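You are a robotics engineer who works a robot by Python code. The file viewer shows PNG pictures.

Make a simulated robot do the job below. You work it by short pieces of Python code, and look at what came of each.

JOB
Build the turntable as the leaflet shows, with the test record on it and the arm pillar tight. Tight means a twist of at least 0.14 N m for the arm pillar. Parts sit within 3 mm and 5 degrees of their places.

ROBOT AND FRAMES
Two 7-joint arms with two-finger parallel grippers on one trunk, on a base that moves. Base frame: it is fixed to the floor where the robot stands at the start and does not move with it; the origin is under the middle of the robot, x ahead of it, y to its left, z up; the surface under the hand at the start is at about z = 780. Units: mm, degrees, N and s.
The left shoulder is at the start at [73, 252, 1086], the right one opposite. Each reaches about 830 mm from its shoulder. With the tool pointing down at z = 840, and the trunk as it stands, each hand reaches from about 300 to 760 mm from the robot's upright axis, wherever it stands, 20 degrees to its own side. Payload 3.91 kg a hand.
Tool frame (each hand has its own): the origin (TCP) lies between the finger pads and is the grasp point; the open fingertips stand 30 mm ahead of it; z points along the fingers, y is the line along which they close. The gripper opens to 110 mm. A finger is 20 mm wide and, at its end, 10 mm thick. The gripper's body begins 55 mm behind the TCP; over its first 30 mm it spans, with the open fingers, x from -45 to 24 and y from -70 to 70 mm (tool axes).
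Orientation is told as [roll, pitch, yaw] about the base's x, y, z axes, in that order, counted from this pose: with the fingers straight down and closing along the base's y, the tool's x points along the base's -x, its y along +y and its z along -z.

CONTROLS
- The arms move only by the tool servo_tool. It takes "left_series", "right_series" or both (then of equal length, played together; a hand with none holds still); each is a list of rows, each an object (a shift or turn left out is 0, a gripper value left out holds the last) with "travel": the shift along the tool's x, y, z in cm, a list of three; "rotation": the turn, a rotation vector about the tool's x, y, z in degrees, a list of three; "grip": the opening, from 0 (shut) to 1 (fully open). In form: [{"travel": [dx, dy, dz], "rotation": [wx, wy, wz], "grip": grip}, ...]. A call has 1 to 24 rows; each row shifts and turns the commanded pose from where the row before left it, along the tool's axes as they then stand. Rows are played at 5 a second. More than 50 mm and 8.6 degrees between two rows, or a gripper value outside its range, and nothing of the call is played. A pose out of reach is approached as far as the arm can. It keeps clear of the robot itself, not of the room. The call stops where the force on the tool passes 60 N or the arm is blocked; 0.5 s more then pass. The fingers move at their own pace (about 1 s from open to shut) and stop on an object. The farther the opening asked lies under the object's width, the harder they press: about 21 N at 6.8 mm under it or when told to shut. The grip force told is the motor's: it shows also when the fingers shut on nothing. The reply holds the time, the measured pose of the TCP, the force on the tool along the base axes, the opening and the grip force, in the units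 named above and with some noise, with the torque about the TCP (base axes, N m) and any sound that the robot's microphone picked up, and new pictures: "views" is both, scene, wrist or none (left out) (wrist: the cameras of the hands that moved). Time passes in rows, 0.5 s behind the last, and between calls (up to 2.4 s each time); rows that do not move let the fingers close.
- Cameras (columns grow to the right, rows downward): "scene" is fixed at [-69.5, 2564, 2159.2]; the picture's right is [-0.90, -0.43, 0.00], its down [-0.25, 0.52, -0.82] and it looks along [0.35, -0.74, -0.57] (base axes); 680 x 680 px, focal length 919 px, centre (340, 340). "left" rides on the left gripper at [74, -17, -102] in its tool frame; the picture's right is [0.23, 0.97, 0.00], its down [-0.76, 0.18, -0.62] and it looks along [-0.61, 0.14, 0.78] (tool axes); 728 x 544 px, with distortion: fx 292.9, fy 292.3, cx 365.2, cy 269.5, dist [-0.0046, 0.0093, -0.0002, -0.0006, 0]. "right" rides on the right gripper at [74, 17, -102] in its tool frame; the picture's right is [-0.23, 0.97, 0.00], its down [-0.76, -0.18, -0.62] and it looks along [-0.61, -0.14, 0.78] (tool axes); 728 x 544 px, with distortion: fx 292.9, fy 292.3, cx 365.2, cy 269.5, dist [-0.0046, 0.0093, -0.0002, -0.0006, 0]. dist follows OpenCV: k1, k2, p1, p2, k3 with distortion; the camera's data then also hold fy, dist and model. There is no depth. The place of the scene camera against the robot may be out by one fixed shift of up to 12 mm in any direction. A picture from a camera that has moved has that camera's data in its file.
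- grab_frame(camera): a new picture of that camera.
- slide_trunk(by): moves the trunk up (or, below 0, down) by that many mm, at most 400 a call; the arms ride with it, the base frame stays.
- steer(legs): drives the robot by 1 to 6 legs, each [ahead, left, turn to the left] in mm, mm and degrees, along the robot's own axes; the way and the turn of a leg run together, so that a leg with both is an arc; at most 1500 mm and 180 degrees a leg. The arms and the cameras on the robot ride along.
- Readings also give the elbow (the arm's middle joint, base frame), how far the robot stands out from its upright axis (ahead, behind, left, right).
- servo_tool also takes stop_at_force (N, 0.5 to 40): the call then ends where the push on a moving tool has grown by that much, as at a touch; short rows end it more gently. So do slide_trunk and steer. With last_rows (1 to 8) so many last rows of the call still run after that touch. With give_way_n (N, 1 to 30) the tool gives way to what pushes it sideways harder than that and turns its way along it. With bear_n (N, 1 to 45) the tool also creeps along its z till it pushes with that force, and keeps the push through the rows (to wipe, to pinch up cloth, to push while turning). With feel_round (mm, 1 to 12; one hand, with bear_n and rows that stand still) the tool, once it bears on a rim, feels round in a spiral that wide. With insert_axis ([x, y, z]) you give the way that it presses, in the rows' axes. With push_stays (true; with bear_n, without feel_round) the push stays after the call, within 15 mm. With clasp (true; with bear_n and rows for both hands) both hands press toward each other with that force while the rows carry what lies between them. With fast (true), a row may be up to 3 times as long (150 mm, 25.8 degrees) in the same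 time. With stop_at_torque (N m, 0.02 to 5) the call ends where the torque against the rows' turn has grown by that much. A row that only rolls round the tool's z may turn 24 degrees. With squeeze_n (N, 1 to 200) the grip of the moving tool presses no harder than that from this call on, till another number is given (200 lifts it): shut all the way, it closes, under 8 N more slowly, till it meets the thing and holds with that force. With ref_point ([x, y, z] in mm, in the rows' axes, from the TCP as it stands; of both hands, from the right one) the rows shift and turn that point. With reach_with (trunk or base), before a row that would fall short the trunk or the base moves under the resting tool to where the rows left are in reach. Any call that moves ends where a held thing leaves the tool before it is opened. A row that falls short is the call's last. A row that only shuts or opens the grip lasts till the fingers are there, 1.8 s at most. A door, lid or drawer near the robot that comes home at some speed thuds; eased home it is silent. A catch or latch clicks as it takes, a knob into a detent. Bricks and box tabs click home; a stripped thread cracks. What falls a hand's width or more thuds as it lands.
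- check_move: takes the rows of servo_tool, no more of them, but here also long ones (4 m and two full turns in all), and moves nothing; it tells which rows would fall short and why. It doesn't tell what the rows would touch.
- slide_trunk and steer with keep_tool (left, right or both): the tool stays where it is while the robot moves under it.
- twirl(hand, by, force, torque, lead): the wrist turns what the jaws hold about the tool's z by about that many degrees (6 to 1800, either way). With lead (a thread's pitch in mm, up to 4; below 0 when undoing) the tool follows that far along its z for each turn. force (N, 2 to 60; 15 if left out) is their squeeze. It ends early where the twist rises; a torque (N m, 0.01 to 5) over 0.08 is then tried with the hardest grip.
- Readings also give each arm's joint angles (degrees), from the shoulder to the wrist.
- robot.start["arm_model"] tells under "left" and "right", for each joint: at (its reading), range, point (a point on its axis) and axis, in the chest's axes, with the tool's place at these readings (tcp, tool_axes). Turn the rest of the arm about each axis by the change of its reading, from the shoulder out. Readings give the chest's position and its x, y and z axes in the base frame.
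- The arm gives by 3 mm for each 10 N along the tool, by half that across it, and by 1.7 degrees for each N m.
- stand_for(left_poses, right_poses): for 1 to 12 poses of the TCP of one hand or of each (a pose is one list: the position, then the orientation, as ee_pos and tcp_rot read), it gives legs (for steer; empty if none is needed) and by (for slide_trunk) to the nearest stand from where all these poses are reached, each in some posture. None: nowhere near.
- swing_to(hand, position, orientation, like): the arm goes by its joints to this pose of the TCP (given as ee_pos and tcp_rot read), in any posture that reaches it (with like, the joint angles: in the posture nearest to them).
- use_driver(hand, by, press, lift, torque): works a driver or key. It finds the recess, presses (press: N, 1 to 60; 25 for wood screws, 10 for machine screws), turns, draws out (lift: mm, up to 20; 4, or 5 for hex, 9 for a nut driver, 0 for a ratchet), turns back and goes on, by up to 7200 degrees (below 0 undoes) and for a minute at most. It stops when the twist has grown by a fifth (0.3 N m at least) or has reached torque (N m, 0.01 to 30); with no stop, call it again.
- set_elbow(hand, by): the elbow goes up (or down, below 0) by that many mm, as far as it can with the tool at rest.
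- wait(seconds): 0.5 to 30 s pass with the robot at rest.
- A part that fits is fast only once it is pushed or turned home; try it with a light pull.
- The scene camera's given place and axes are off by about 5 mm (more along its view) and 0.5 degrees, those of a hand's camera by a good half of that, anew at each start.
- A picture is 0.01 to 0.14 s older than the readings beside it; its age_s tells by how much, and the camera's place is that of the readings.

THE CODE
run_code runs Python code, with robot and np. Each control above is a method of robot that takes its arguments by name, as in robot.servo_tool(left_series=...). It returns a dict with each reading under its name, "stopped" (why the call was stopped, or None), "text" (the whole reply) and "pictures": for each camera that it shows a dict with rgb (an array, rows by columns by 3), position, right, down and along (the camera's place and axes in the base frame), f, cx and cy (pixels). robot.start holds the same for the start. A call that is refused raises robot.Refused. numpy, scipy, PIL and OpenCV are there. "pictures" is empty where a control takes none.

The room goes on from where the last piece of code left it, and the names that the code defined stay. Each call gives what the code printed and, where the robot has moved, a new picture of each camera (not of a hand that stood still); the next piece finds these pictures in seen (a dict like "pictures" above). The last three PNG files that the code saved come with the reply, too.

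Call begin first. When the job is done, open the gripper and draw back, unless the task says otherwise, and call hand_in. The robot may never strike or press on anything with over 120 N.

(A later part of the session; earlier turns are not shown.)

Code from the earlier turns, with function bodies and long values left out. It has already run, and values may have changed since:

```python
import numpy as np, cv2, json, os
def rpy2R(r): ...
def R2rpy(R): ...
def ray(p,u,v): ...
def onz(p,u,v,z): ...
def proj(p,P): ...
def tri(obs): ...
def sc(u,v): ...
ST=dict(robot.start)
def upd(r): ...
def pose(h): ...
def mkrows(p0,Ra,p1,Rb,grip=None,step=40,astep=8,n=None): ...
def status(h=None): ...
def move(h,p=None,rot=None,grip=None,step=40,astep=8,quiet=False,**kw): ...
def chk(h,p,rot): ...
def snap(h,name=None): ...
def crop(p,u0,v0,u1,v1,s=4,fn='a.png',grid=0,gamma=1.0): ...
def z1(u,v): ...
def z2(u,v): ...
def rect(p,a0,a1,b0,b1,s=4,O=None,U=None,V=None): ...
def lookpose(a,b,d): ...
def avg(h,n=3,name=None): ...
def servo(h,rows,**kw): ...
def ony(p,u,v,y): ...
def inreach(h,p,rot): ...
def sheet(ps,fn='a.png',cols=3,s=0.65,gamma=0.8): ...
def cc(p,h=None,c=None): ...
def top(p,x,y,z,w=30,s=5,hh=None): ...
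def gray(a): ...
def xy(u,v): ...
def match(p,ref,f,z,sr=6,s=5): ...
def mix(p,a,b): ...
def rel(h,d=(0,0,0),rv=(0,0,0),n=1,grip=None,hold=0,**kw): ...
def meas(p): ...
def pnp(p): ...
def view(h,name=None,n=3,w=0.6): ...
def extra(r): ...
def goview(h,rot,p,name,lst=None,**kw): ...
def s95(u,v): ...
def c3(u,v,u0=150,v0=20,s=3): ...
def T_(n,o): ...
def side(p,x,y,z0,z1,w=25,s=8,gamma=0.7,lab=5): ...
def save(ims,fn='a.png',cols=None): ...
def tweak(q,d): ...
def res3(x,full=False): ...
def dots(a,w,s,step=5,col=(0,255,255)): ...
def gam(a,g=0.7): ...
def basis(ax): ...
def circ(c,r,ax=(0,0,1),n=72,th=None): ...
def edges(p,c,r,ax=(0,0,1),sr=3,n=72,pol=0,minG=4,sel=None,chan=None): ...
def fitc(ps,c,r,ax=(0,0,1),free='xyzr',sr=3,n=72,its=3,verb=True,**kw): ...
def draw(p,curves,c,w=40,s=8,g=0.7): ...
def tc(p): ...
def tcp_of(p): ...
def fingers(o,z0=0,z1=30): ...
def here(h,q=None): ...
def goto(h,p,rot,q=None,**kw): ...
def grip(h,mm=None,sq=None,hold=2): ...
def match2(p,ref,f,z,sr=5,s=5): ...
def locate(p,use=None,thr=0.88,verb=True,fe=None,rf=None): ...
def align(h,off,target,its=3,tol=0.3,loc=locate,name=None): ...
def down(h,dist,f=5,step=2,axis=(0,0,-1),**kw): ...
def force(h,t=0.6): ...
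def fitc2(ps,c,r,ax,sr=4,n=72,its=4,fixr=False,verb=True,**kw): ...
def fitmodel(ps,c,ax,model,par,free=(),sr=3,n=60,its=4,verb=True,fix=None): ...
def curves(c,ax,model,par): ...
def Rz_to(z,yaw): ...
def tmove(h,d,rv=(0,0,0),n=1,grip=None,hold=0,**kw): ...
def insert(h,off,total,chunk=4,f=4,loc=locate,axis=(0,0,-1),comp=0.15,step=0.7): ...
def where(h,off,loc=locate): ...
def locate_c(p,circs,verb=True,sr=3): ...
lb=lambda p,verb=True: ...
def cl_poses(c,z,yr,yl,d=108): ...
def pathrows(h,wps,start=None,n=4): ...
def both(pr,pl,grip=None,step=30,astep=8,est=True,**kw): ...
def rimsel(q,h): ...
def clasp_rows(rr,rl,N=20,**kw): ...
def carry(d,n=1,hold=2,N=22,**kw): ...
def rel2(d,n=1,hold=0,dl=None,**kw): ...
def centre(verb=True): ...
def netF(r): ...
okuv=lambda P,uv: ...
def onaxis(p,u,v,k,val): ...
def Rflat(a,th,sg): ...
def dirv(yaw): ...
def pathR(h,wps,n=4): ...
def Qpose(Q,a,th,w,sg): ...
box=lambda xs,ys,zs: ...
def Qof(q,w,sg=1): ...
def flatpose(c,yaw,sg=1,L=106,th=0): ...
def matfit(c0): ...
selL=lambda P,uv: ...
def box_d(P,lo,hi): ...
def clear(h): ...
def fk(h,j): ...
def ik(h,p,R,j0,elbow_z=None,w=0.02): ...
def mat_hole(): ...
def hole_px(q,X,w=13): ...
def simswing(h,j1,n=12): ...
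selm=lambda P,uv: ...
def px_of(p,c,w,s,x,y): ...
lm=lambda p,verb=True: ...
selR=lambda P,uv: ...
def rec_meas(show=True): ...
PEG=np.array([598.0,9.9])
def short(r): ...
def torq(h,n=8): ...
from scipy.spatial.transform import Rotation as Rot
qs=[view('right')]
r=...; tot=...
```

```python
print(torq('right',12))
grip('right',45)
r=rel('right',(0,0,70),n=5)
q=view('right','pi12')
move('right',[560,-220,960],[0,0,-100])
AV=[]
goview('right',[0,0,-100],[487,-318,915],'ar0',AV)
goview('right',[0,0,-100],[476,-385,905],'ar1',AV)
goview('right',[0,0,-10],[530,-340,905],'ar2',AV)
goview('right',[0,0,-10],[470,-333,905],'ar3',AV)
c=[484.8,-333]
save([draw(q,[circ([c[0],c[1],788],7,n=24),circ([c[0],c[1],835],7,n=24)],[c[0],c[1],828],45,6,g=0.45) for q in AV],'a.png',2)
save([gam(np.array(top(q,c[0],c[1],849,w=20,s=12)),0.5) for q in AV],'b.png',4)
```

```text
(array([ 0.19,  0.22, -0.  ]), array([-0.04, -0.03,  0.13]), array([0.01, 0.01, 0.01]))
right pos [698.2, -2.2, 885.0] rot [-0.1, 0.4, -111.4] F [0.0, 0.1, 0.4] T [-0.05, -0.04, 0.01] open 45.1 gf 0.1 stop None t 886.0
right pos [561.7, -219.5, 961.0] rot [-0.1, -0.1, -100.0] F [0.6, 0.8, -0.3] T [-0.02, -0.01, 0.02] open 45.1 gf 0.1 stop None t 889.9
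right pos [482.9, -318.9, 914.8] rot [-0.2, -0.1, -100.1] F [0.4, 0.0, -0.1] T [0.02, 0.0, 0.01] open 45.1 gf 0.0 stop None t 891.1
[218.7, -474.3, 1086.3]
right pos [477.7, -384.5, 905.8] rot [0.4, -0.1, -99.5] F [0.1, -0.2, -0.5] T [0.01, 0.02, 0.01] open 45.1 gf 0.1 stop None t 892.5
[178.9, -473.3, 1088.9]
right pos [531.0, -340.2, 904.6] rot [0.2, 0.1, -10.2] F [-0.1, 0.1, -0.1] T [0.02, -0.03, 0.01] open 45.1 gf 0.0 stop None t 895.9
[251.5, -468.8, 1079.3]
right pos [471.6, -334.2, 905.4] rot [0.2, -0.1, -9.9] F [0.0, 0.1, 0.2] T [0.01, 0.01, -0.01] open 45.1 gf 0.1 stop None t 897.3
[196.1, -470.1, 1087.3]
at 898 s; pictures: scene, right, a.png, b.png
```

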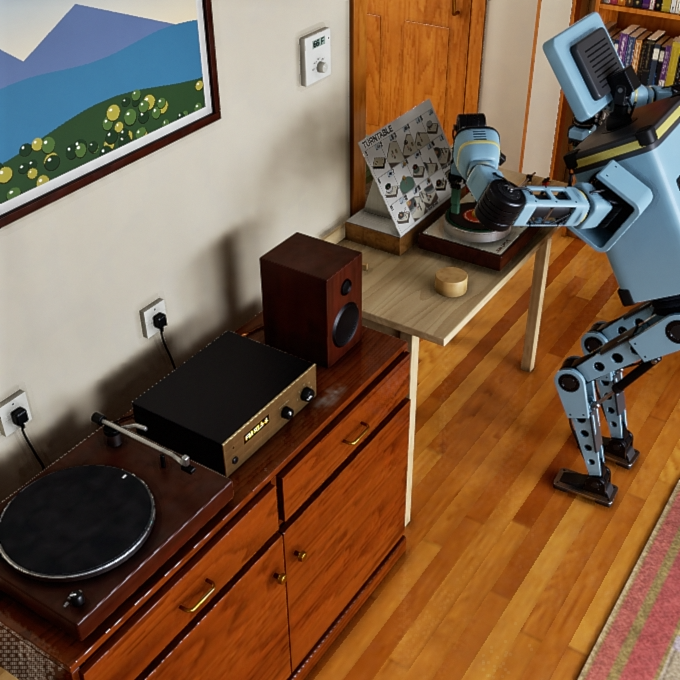

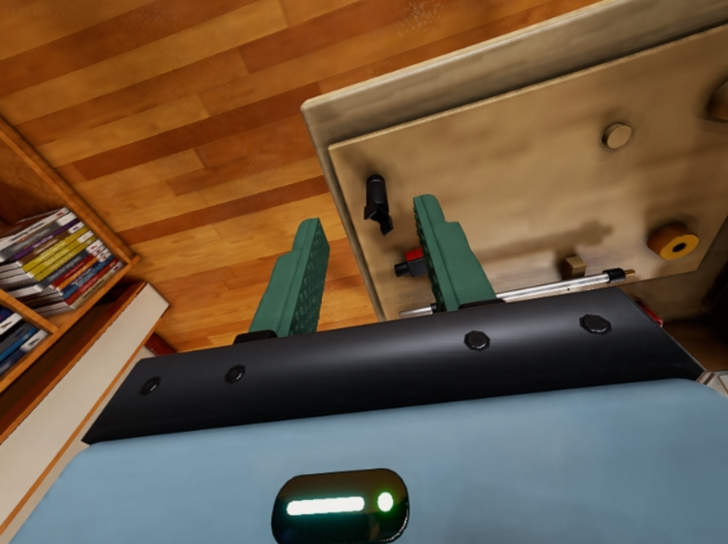

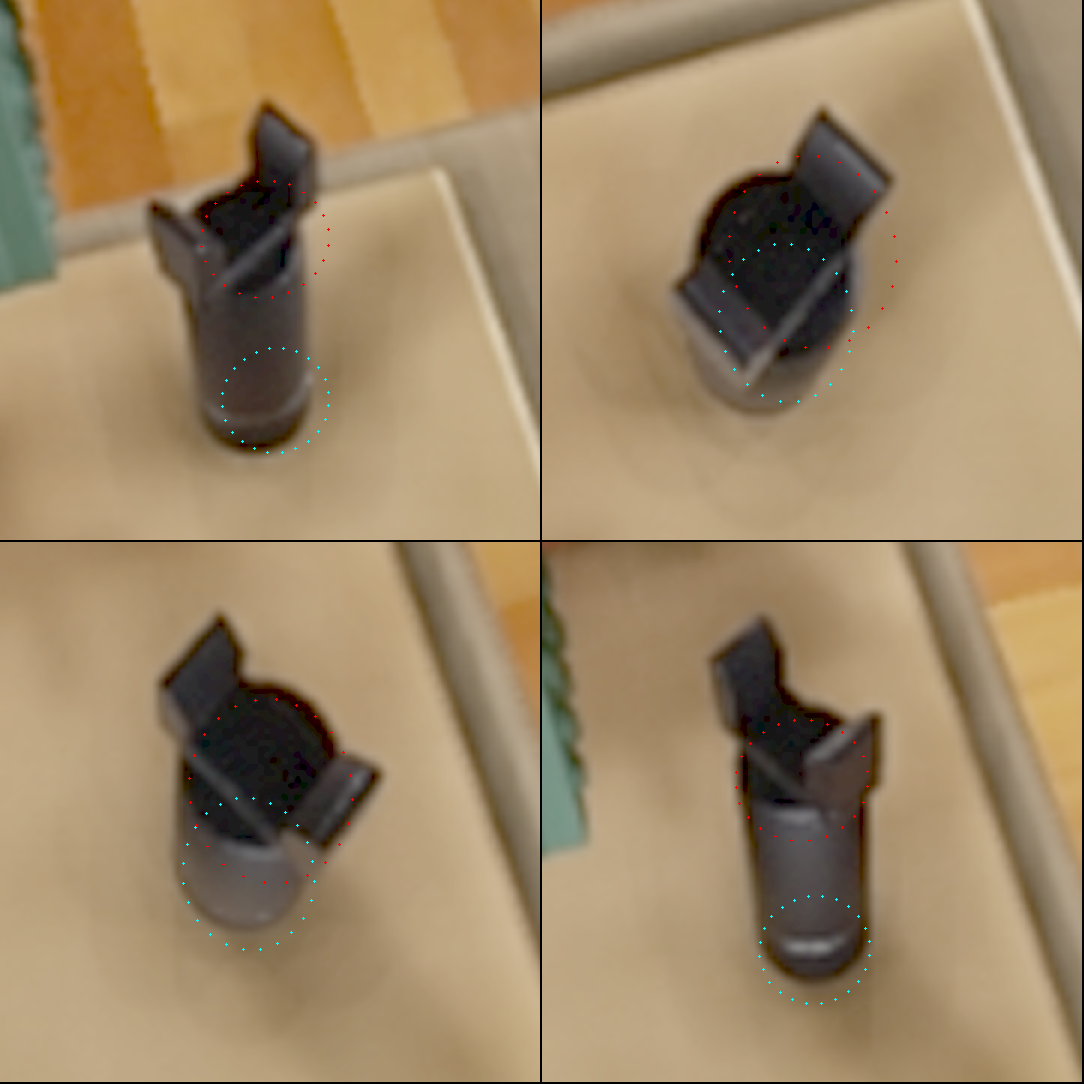

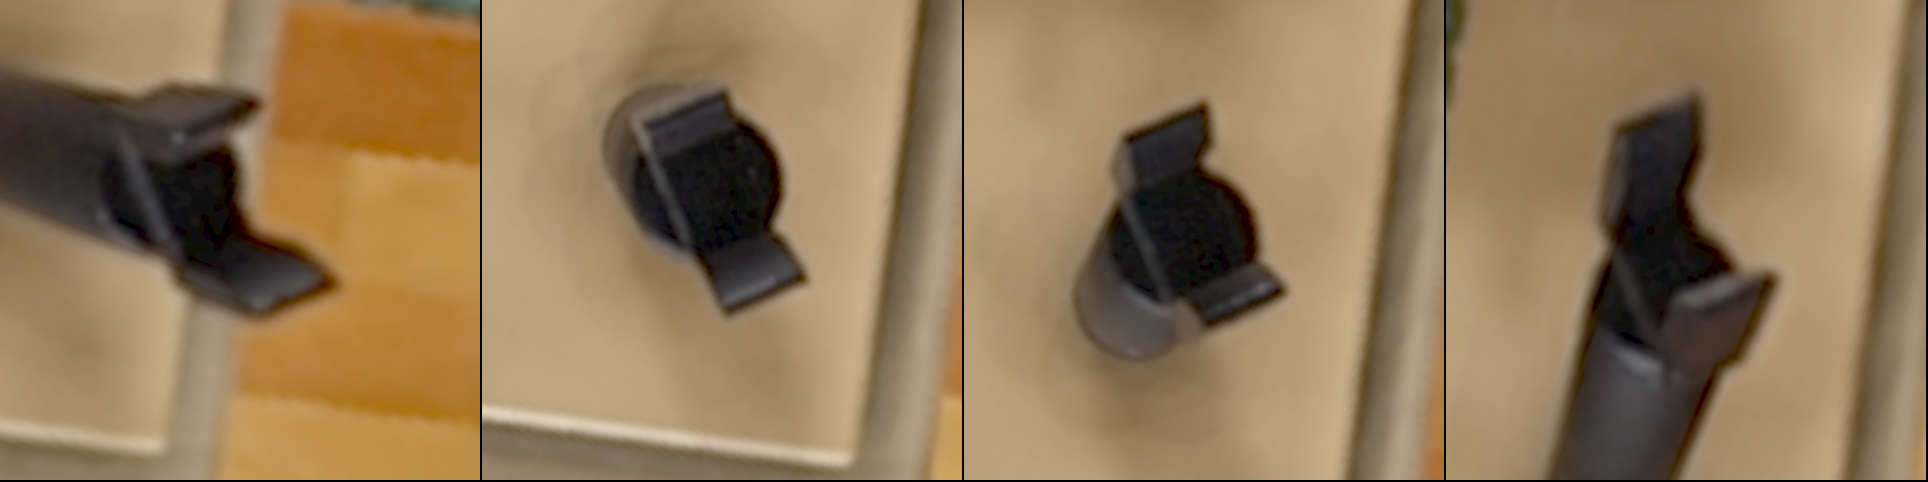

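```python
c3=[484.8,-333,828]
def T3(lst,V=AV,c3=c3,w=45,s=6): 
    X,e=tri([(V[i],)+tuple(px_of(V[i],c3,w,s,x,y)) for i,(x,y) in lst]); print(np.round(X,2),e); return X
A1=T3([(0,(152,205)),(1,(136,288)),(2,(221,73)),(3,(220,75))])
A2=T3([(1,(208,372)),(2,(162,143)),(3,(170,118))])
B1=T3([(0,(268,103)),(1,(282,108)),(2,(380,231)),(3,(338,172))])
B2=T3([(0,(315,145)),(1,(350,181)),(2,(325,306)),(3,(270,223))])
cen=(A1+A2+B1+B2)/4; ab=((A1+A2)-(B1+B2))/2; print(cen,np.linalg.norm(ab),np.degrees(np.arctan2(ab[1],ab[0])))
for q,pts in zip(AV,[None]*4):
    pass
ims=[top(q,cen[0],cen[1],cen[2],w=14,s=16) for q in AV[1:3]]
save([gam(np.array(i),0.5) for i in ims],'a.png',2)
# back to the pillar
move('right',[560,-200,965],[0,0,-20])
move('right',[698.3,-2.0,960],[0,0,-20])
r=move('right',[698.3,-2.0,885.5],[0,0,-20],step=10,stop_at_force=5)
q=view('right'); t=tc(q); P,R=tcp_of(q)
res=fitc([t],[0,0,P[2]-883],11.4,free='xy',sr=4); print(res)
```

```text
[ 496.38 -333.39  849.85] [0.46, 0.7, 0.55, 0.31]
[ 493.72 -326.67  849.01] [0.63, 0.56, 0.7]
[ 480.97 -340.04  850.  ] [0.24, 0.44, 0.75, 0.41]
[ 478.3  -332.99  850.37] [0.5, 0.54, 0.87, 0.85]
[ 487.34 -333.27  849.81] 16.73965354318372 22.803223862458683
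right pos [561.2, -199.5, 964.1] rot [-0.5, -0.1, -20.0] F [-0.1, 0.5, 0.5] T [-0.02, -0.05, -0.01] open 45.1 gf 0.1 stop None t 899.3
right pos [696.0, -2.4, 962.7] rot [0.1, -0.1, -20.1] F [-0.7, -0.2, -0.6] T [-0.03, 0.01, -0.01] open 45.1 gf 0.0 stop None t 901.1
right pos [699.9, -2.7, 883.6] rot [0.3, 0.0, -20.1] F [-0.2, 0.5, -0.9] T [0.02, -0.01, 0.04] open 45.1 gf 0.0 stop None t 904.6
circle [ 1.64  0.4   0.97 11.4 ] n 59 med 0.49
[ 1.64  0.4   0.97 11.4 ]
at 905 s; pictures: scene, right, a.png
```

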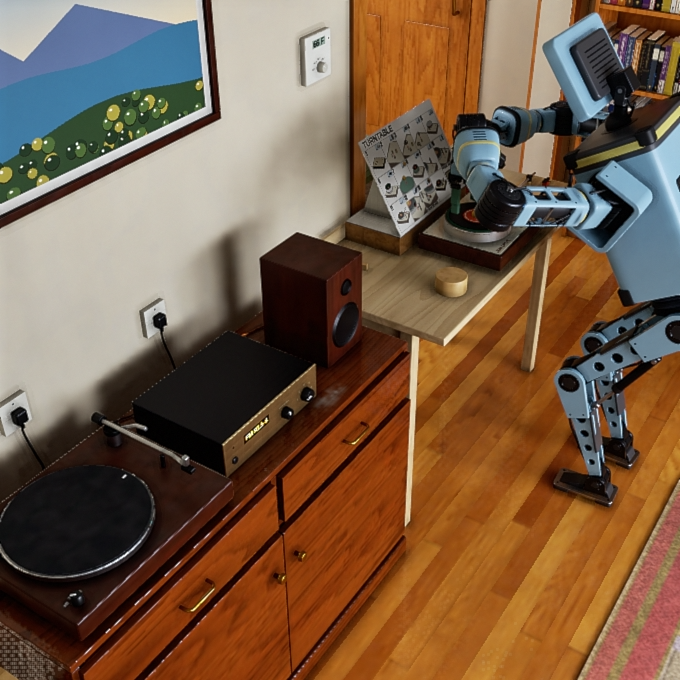

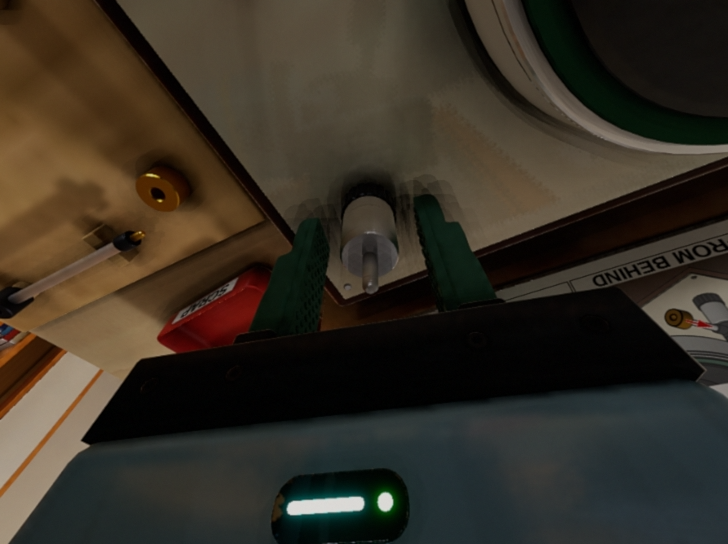

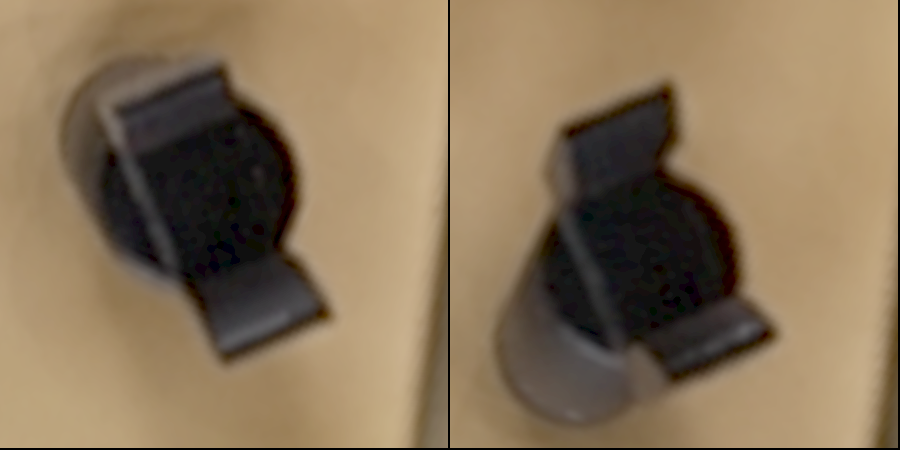

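```python
r=tmove('right',(1.4,0.3,-0.5),hold=2)
Tb=torq('right',6); print('open',Tb)
grip('right',0,200)
print('shut',torq('right',4))
qs=[view('right')]
tot=0; log=[]
for i in range(12):
    st=0.5 if i<4 else 1.0
    r=servo('right',[{'travel':[0,0,0],'rotation':[0,0,st/2]}]*2); extra(r); tot+=st
    F,T,e=torq('right',5); print(tot,ST['right_tcp_rot'],r['right_ft_torque'][2],F,T); log.append(T[2])
    if len(log)>2 and np.mean(log[-3:])>0.235 or T[2]>0.29: break
qs.append(view('right'))
save([draw(tc(x),[],[0,0,35],40,8,g=0.5) for x in qs[-2:]],'a.png',2)
```

```text
open (array([0.06, 0.06, 0.03]), array([ 0.01, -0.  ,  0.  ]), array([0.  , 0.01, 0.01]))
right pos [698.3, -0.8, 884.5] rot [0.3, 0.0, -20.1] F [-0.3, -0.8, 0.2] T [0.01, 0.04, 0.03] open 23.9 gf 21.1 stop None t 909.8
shut (array([ 0.16,  0.34, -0.11]), array([ 0.  , -0.01,  0.01]), array([0.01, 0.01, 0.  ]))
0.5 [0.3, -0.2, -20.3] 0.17 [ 0.23 -0.15 -0.09] [-0.02 -0.02  0.17]
1.0 [0.2, -0.2, -20.4] 0.24 [ 0.14  0.08 -0.06] [-0.03 -0.03  0.22]
1.5 [0.2, -0.3, -21.1] 0.27 [2.72 1.33 0.02] [-0.04 -0.02  0.22]
2.0 [0.3, 0.0, -21.8] 0.19 [ 1.37 -2.07  0.23] [-0.2  -0.03  0.2 ]
3.0 [0.2, -0.2, -22.6] 0.25 [-0.14 -0.19 -0.04] [-0.04 -0.03  0.19]
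4.0 [0.2, -0.2, -23.6] 0.22 [0.25 0.05 0.11] [-0.03  0.01  0.2 ]
5.0 [0.2, -0.1, -24.7] 0.2 [-0.05  0.05  0.1 ] [-0.04 -0.01  0.21]
6.0 [0.2, -0.2, -25.3] 0.19 [ 0.11 -0.21 -0.03] [-0.01  0.01  0.21]
7.0 [0.1, 0.0, -26.7] 0.19 [0.03 0.07 0.06] [-0.02 -0.01  0.19]
8.0 [0.1, 0.0, -27.9] 0.19 [0.08 0.06 0.04] [-0.01 -0.01  0.16]
9.0 [0.0, 0.1, -28.6] 0.16 [ 0.09 -0.06  0.23] [-0.01  0.01  0.17]
10.0 [0.0, -0.1, -29.9] 0.15 [-2.57 -0.99  0.16] [-0.    0.02  0.15]
at 950 s; pictures: scene, right, a.png
```

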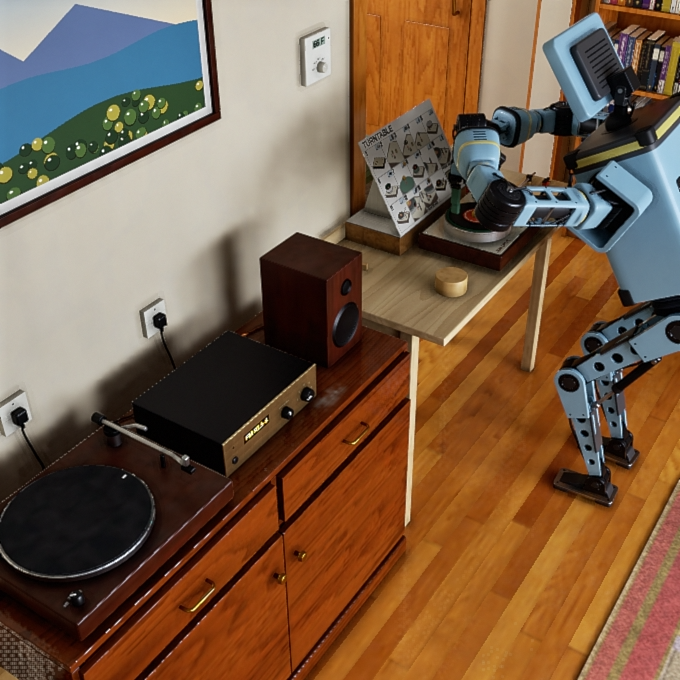

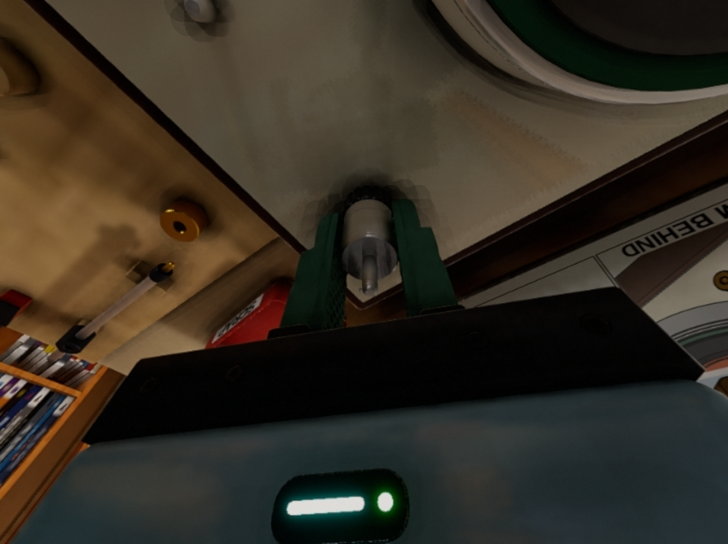

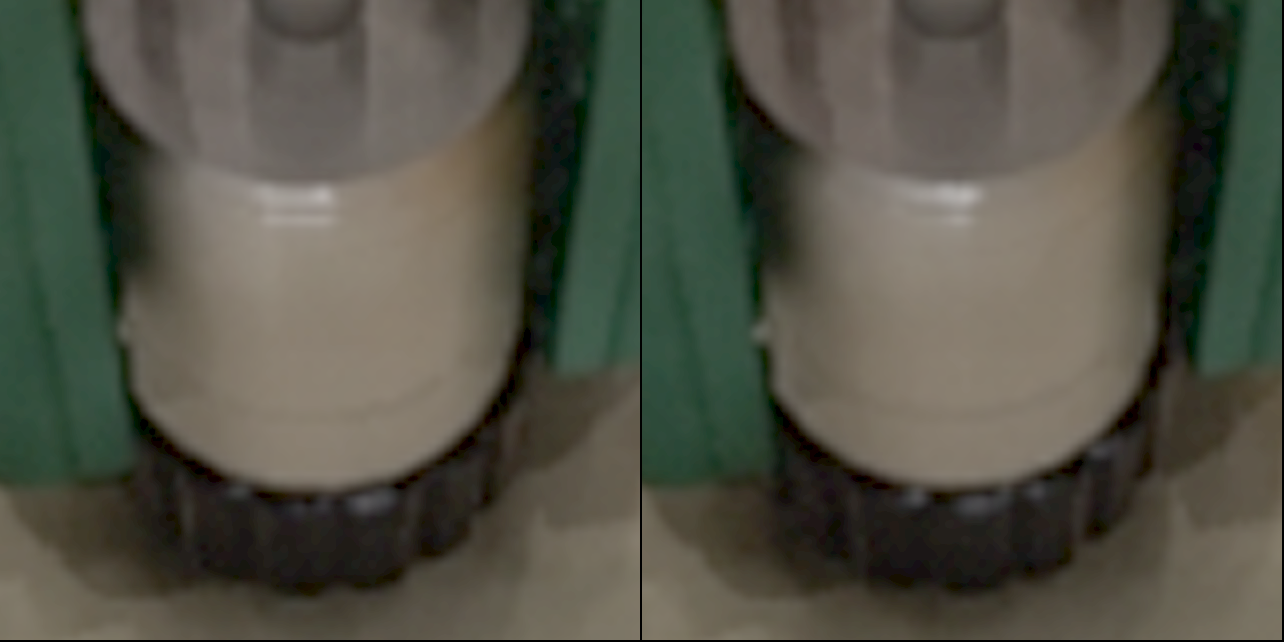

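```python
grip('right',45)
r=rel('right',(0,0,75),n=5)
RST=np.array([487.3,-333.3]); RYAW=22.8
# grip across the prongs: closing direction along 22.8 deg -> yaw = 22.8-90
yawg=RYAW-90
move('right',[560,-220,960],[0,0,yawg])
grip('right',34)
goview('right',[0,0,yawg],[RST[0],RST[1],900],'ar4',AV)
q=AV[-1]; P,R=tcp_of(q); print(P,R2rpy(R))
def rest_model(c,yaw,z0):
    u=np.array(dirv(yaw)); v=np.array(dirv(yaw+90)); c=np.array([c[0],c[1],0.]); Z=np.array([0,0,1.])
    cs=[circ([c[0],c[1],z0],6.5,n=24),circ([c[0],c[1],z0+47],6.5,n=24)]
    for sg in (1,-1):
        cs.append(np.array([c+sg*8.4*u+t_*v+(z0+61.8)*Z for t_ in np.linspace(-3.7,3.7,7)]))
    return cs
save([draw(q,rest_model(RST,RYAW,788),[RST[0],RST[1],828],45,8,g=0.45)]+[draw(x,rest_model(RST,RYAW,788),[RST[0],RST[1],828],45,8,g=0.45) for x in (AV[3],)],'a.png',2)
```

```text
right pos [700.0, -0.7, 884.5] rot [0.0, -0.1, -29.9] F [-0.2, 0.2, -0.1] T [-0.02, -0.06, 0.0] open 45.0 gf 0.0 stop None t 951.2
right pos [556.5, -220.4, 957.7] rot [0.4, 0.2, -67.3] F [-0.1, 0.6, 0.1] T [-0.01, 0.0, 0.01] open 45.0 gf 0.0 stop None t 954.6
right pos [556.8, -220.2, 957.8] rot [0.3, 0.3, -67.2] F [0.2, -0.7, -0.3] T [-0.03, 0.04, 0.05] open 34.0 gf 0.1 stop None t 955.5
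right pos [488.3, -333.0, 897.4] rot [0.1, 0.0, -67.1] F [-0.1, -0.3, -0.2] T [-0.03, 0.02, -0.03] open 34.0 gf 0.1 stop None t 956.8
[212.5, -472.2, 1079.8]
[ 488.74 -332.32  897.81] [  0.02  -0.09 -67.06]
at 957 s; pictures: scene, right, a.png
```

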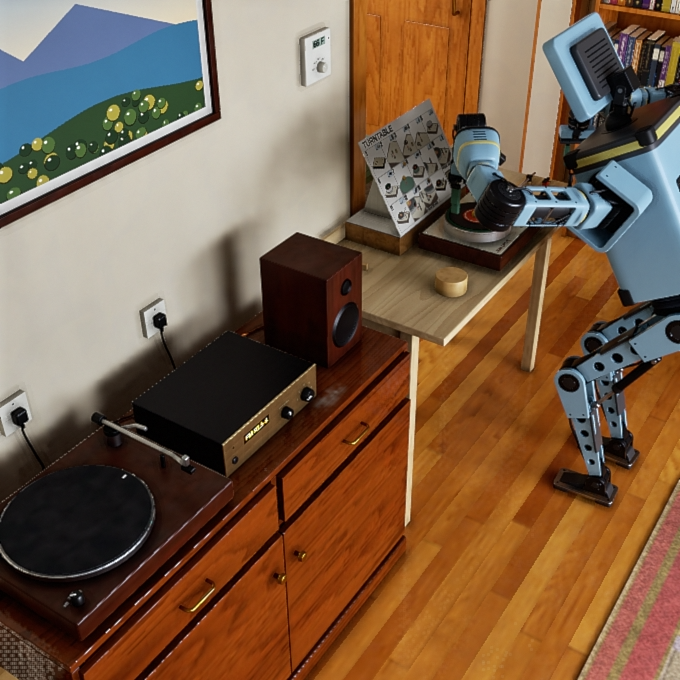

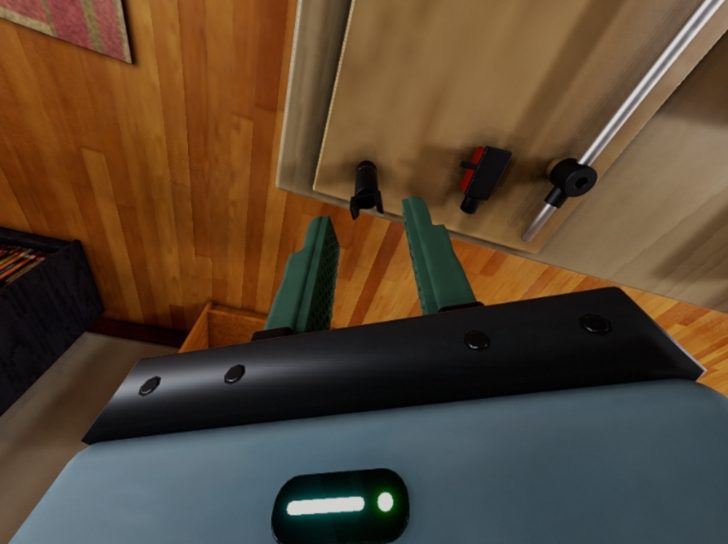

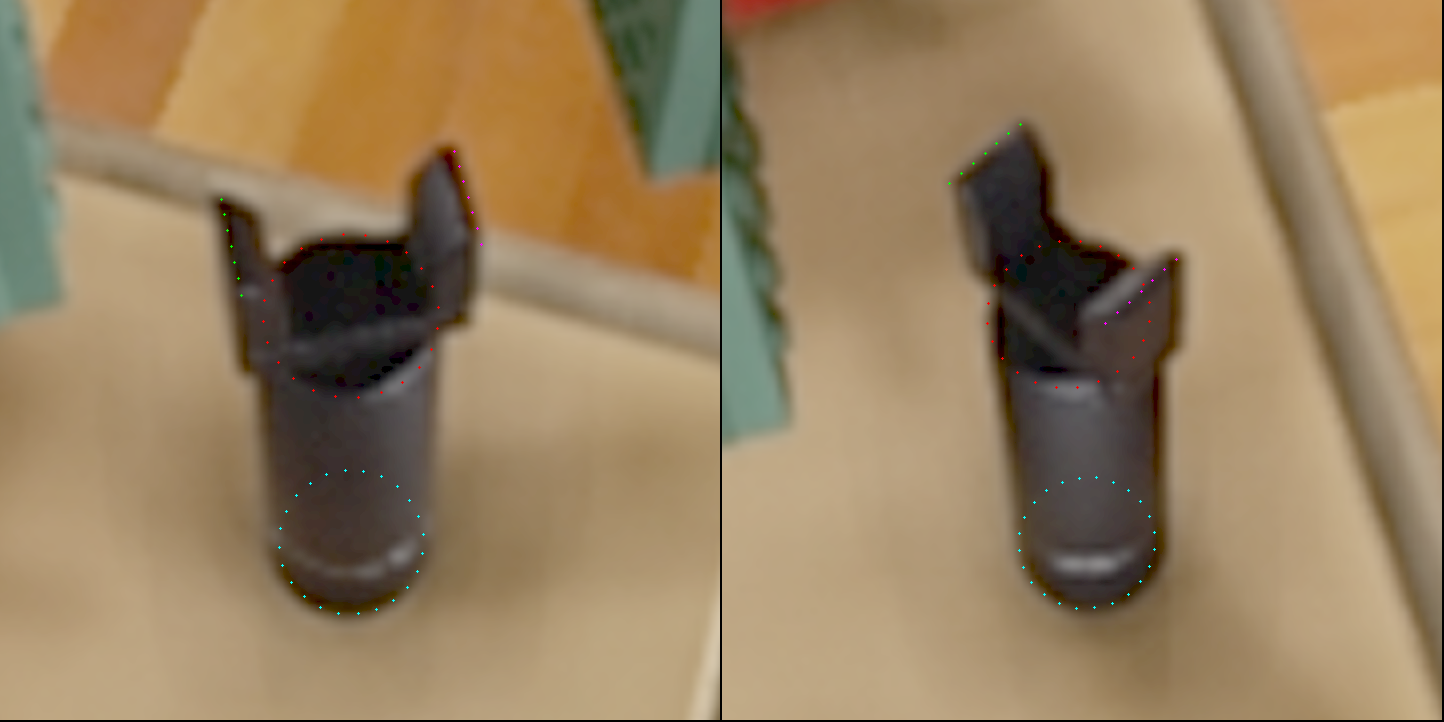

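```python
goview('right',[0,0,RYAW],[RST[0],RST[1],900],'ar5',AV)
r=move('right',[RST[0],RST[1],842],[0,0,RYAW],step=7,stop_at_force=5)
q=view('right','ar6'); P,R=tcp_of(q); print(P,R2rpy(R))
def rest_t(x,y,zb,dy=0):
    # in the tool frame: zb = tool z of the base
    u=np.array([np.cos(np.radians(dy)),np.sin(np.radians(dy)),0]); v=np.array([-u[1],u[0],0]); c=np.array([x,y,0.]); Z=np.array([0,0,1.])
    cs=[circ([x,y,zb],7,n=24),circ([x,y,zb-47],7,n=24)]
    for sg in (1,-1):
        cs.append(np.array([c+sg*8.4*u+t_*v+(zb-61.8)*Z for t_ in np.linspace(-3.7,3.7,7)]))
    return cs
save([draw(tc(q),rest_t(0,0,P[2]-788),[0,0,15],60,8,g=0.45)],'a.png')
```

```text
right pos [486.9, -333.9, 903.7] rot [0.1, 0.4, 22.7] F [0.7, -0.2, 0.5] T [-0.01, 0.0, 0.0] open 34.0 gf 0.1 stop None t 960.1
[215.5, -471.2, 1083.0]
right pos [487.6, -332.8, 841.6] rot [0.0, -0.1, 22.5] F [0.5, -1.2, 0.5] T [0.04, -0.03, 0.01] open 34.0 gf 0.1 stop None t 963.5
[ 487.87 -332.89  841.16] [ 0.1  -0.09 22.57]
at 964 s; pictures: scene, right, a.png
```

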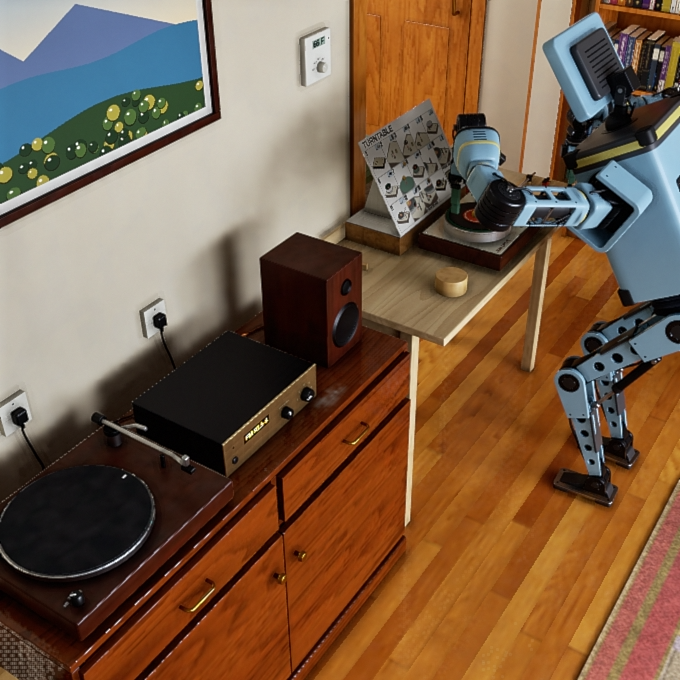

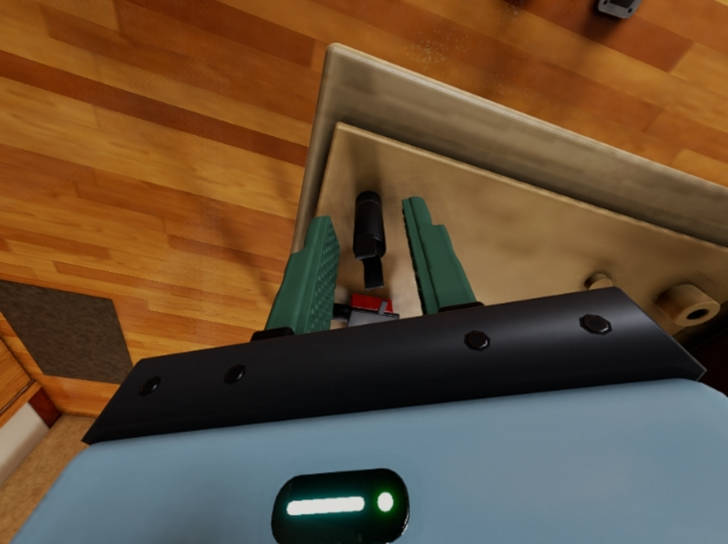

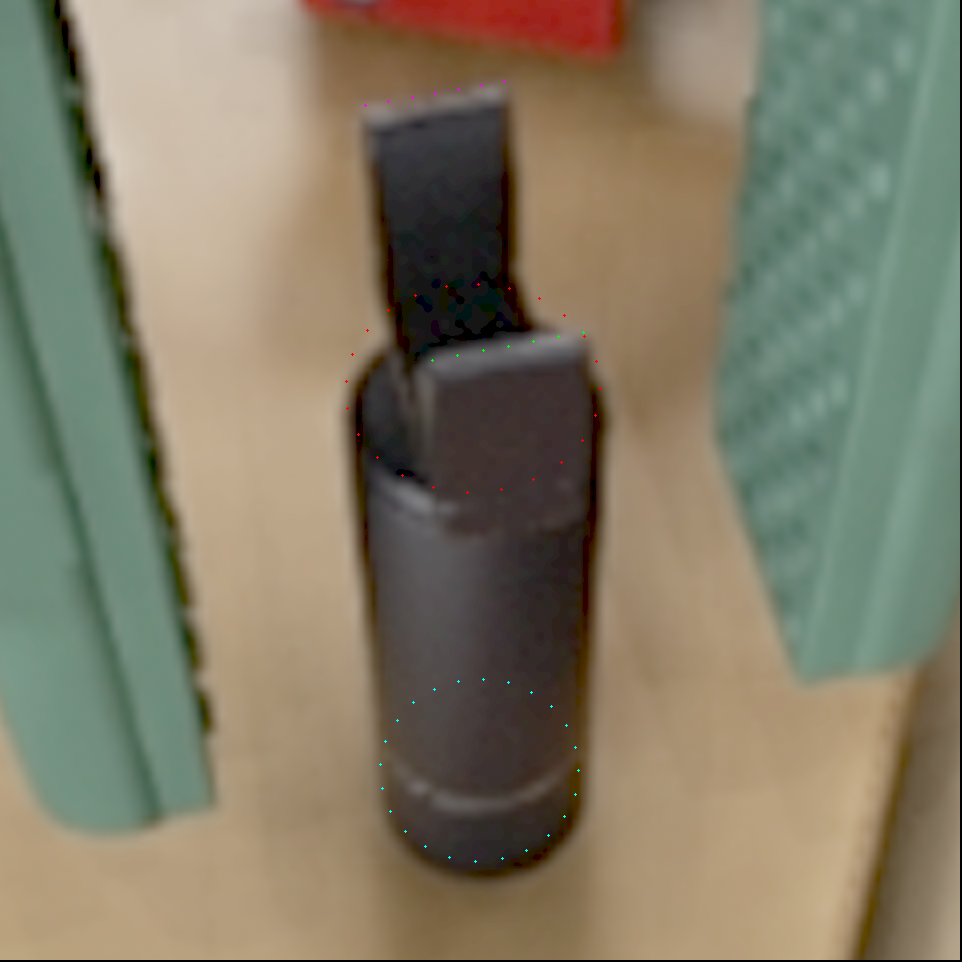

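```python
ZB=P[2]-788
grip('right',0,6); grip('right',0,200)
r=rel('right',(0,0,12),n=3); r=rel('right',(0,0,100),n=5)
q=view('right','ar7')
print(ZB,force('right',0.8))
save([draw(tc(q),rest_t(0.5,0,ZB),[0,0,15],60,8,g=0.45)],'a.png')
```

```text
right pos [487.4, -333.0, 841.8] rot [0.0, -0.1, 22.5] F [-0.6, -0.8, 0.8] T [0.0, 0.0, 0.02] open 14.3 gf 5.3 stop None t 966.3
right pos [487.4, -333.0, 841.8] rot [0.0, -0.1, 22.5] F [-0.1, 0.2, -0.4] T [-0.03, 0.0, -0.02] open 13.9 gf 19.1 stop None t 967.0
53.163504841564645 (array([-0.01, -0.32,  0.11]), array([-0.03, -0.02, -0.02]))
at 971 s; pictures: scene, right, a.png
```

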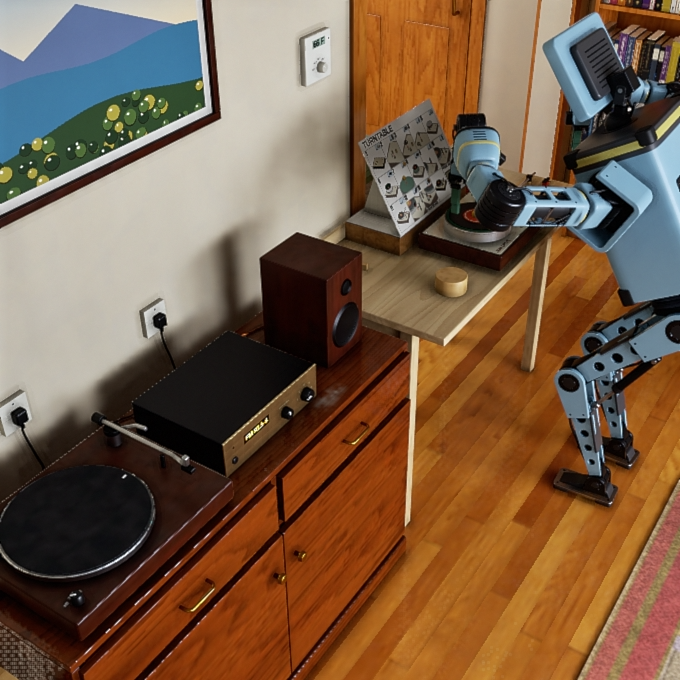

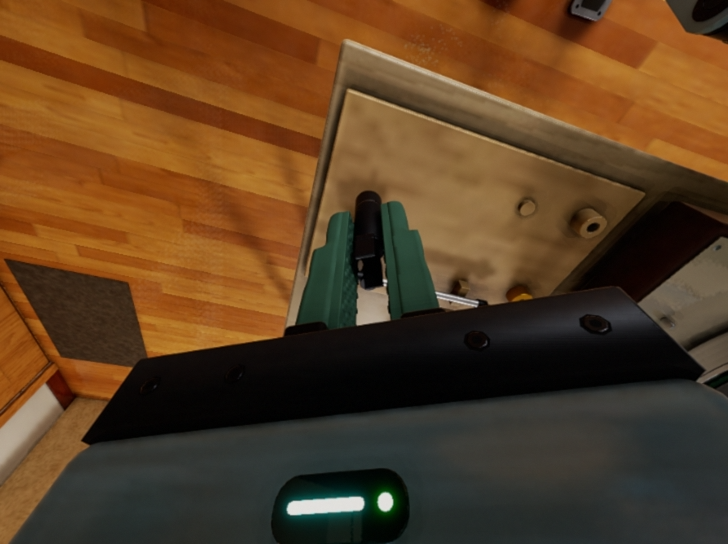

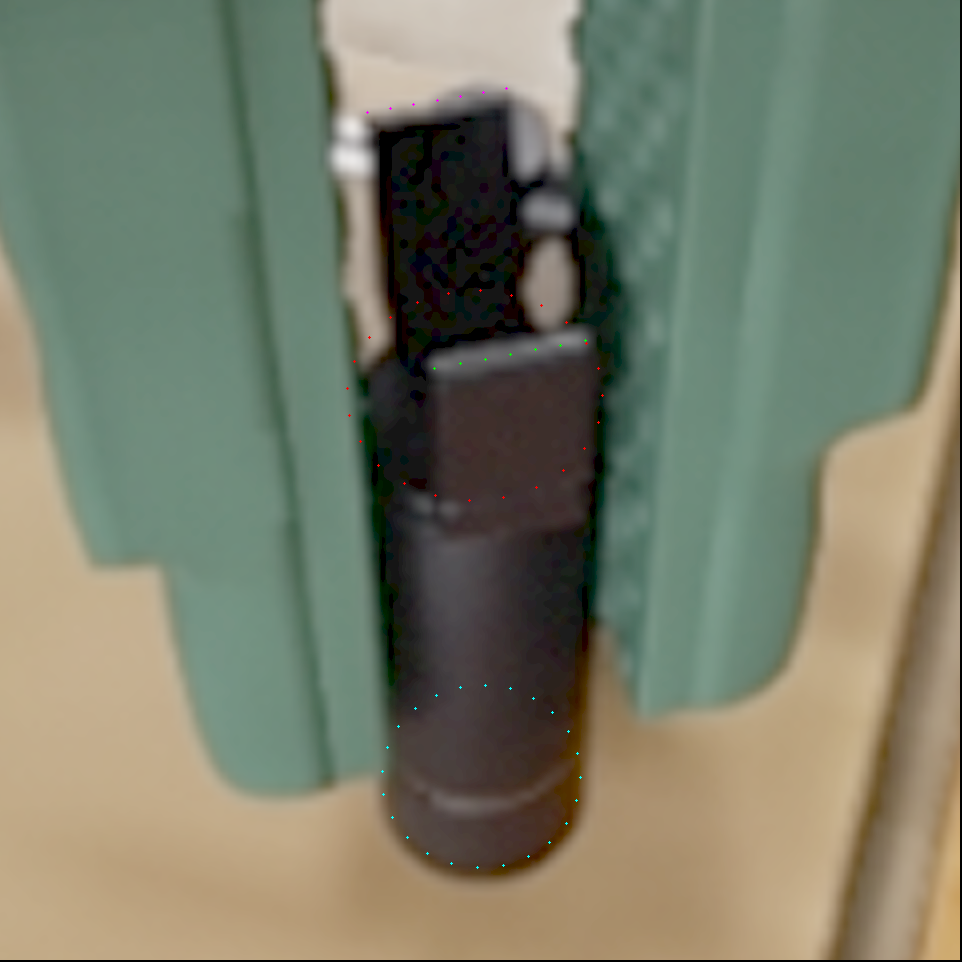

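```python
ZB=53.8
move('right',[560,-120,965],[0,0,-7])
move('right',[PEG[0],PEG[1],950],[0,0,-7])
move('right',[PEG[0],PEG[1],926],[0,0,-7],step=10)
qa=view('right','ar8')
move('right',[PEG[0],PEG[1],926],[0,0,-96.8])
qb=view('right','ar9')
def pegim(q,zt=849.0):
    P,R=tcp_of(q); print(np.round(P,2),np.round(R2rpy(R),2))
    b=P+R@np.array([0.3,0,ZB])
    return draw(q,[circ([b[0],b[1],zt],2.3,n=24),circ([b[0],b[1],839.9],3.5,n=24),circ(b,7)],[b[0],b[1],zt],24,15,g=0.55)
save([pegim(qa),pegim(qb)],'a.png',2)
```

```text
right pos [558.5, -122.4, 966.2] rot [-0.1, 0.1, -7.1] F [-0.8, -0.2, -1.3] T [0.02, -0.02, 0.0] open 13.9 gf 19.6 stop None t 972.6
right pos [596.3, 12.1, 949.5] rot [-0.2, -0.1, -7.0] F [0.0, -0.5, 0.6] T [0.01, 0.0, 0.0] open 13.9 gf 19.8 stop None t 973.9
right pos [598.0, 9.4, 926.2] rot [-0.2, -0.1, -7.0] F [-0.4, -0.9, 0.3] T [-0.06, -0.01, 0.02] open 13.9 gf 19.3 stop None t 974.9
right pos [600.4, 11.4, 923.4] rot [0.0, 0.6, -96.7] F [-0.1, 0.7, 0.2] T [0.0, -0.01, -0.02] open 13.9 gf 19.2 stop None t 978.4
[598.72   9.8  926.54] [-0.12 -0.12 -6.92]
[600.14  11.57 923.52] [ -0.04   0.59 -96.63]
at 979 s; pictures: scene, right, a.png
```

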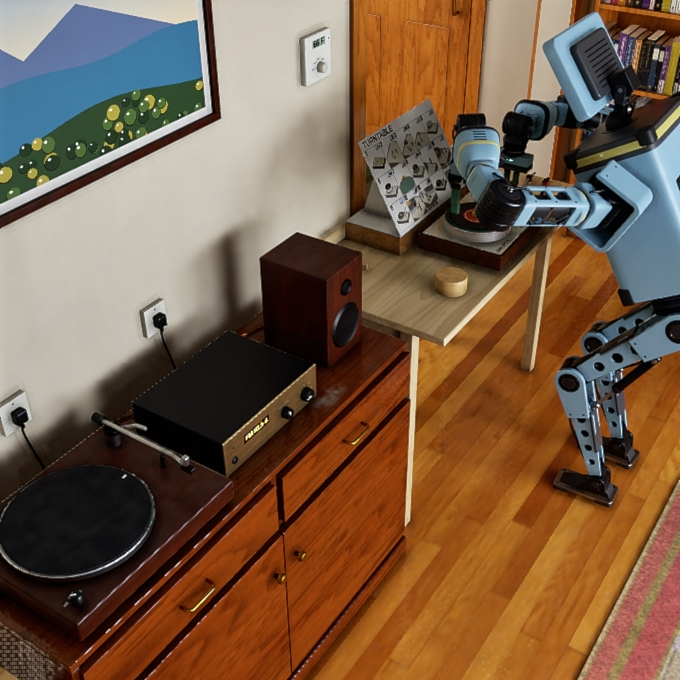

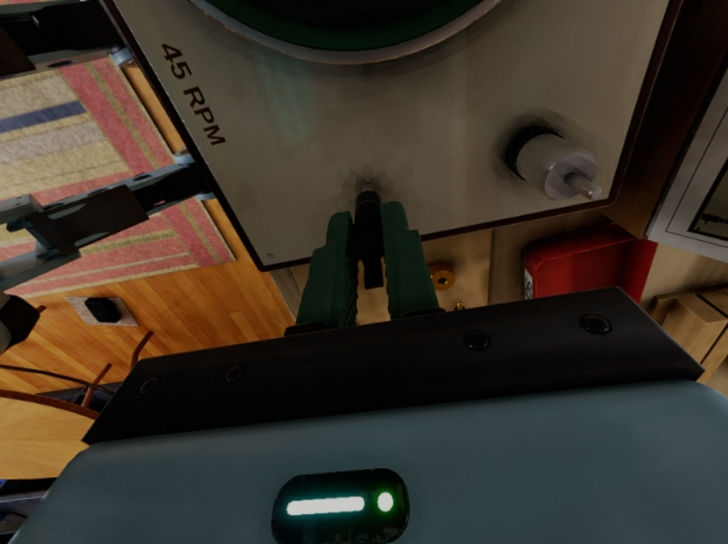

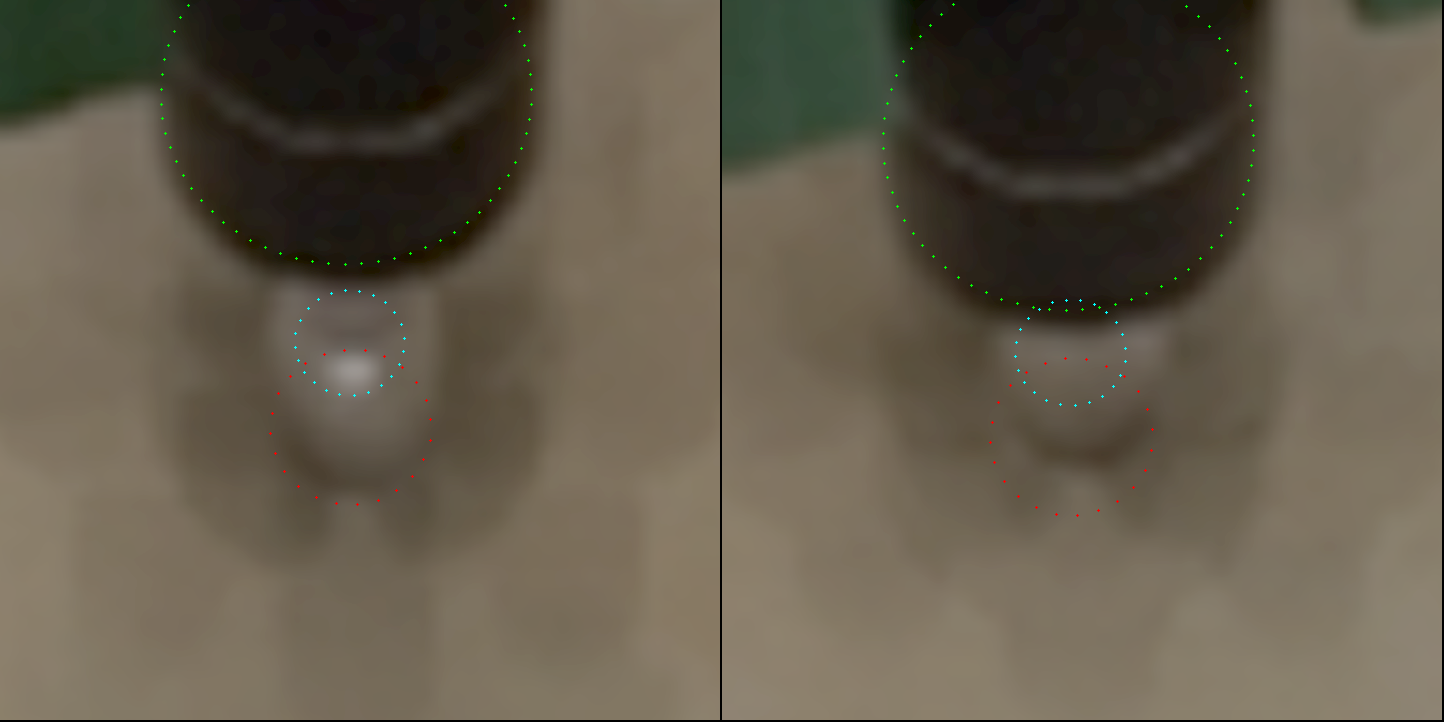

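```python
def level(h,q,yaw,d=(0,0,0),ref=(0,0,0),hold=2):
    P,R=tcp_of(q); rv=np.degrees(Rot.from_matrix(rpy2R([0,0,yaw])@R.T).as_rotvec())
    return rel(h,tuple(d),rv=tuple(rv),n=2,hold=hold,ref_point=[float(v) for v in ref])
r=level('right',qb,-96.8,(-0.5,-1.8,3),(0,0,ZB))
qb=view('right','ar10')
save([pegim(qb)],'a.png',2)
ql=locate(qb,use=[4,5])
print(tcp_of(ql)[0])
```

```text
[599.31   8.89 927.84] [ -0.17  -0.16 -96.61]
locate [4, 5] [-0.48  0.41  0.03  0.04  0.03  0.02] res px 0.05
[598.81   9.36 927.83]
at 980 s; pictures: scene, a.png
```

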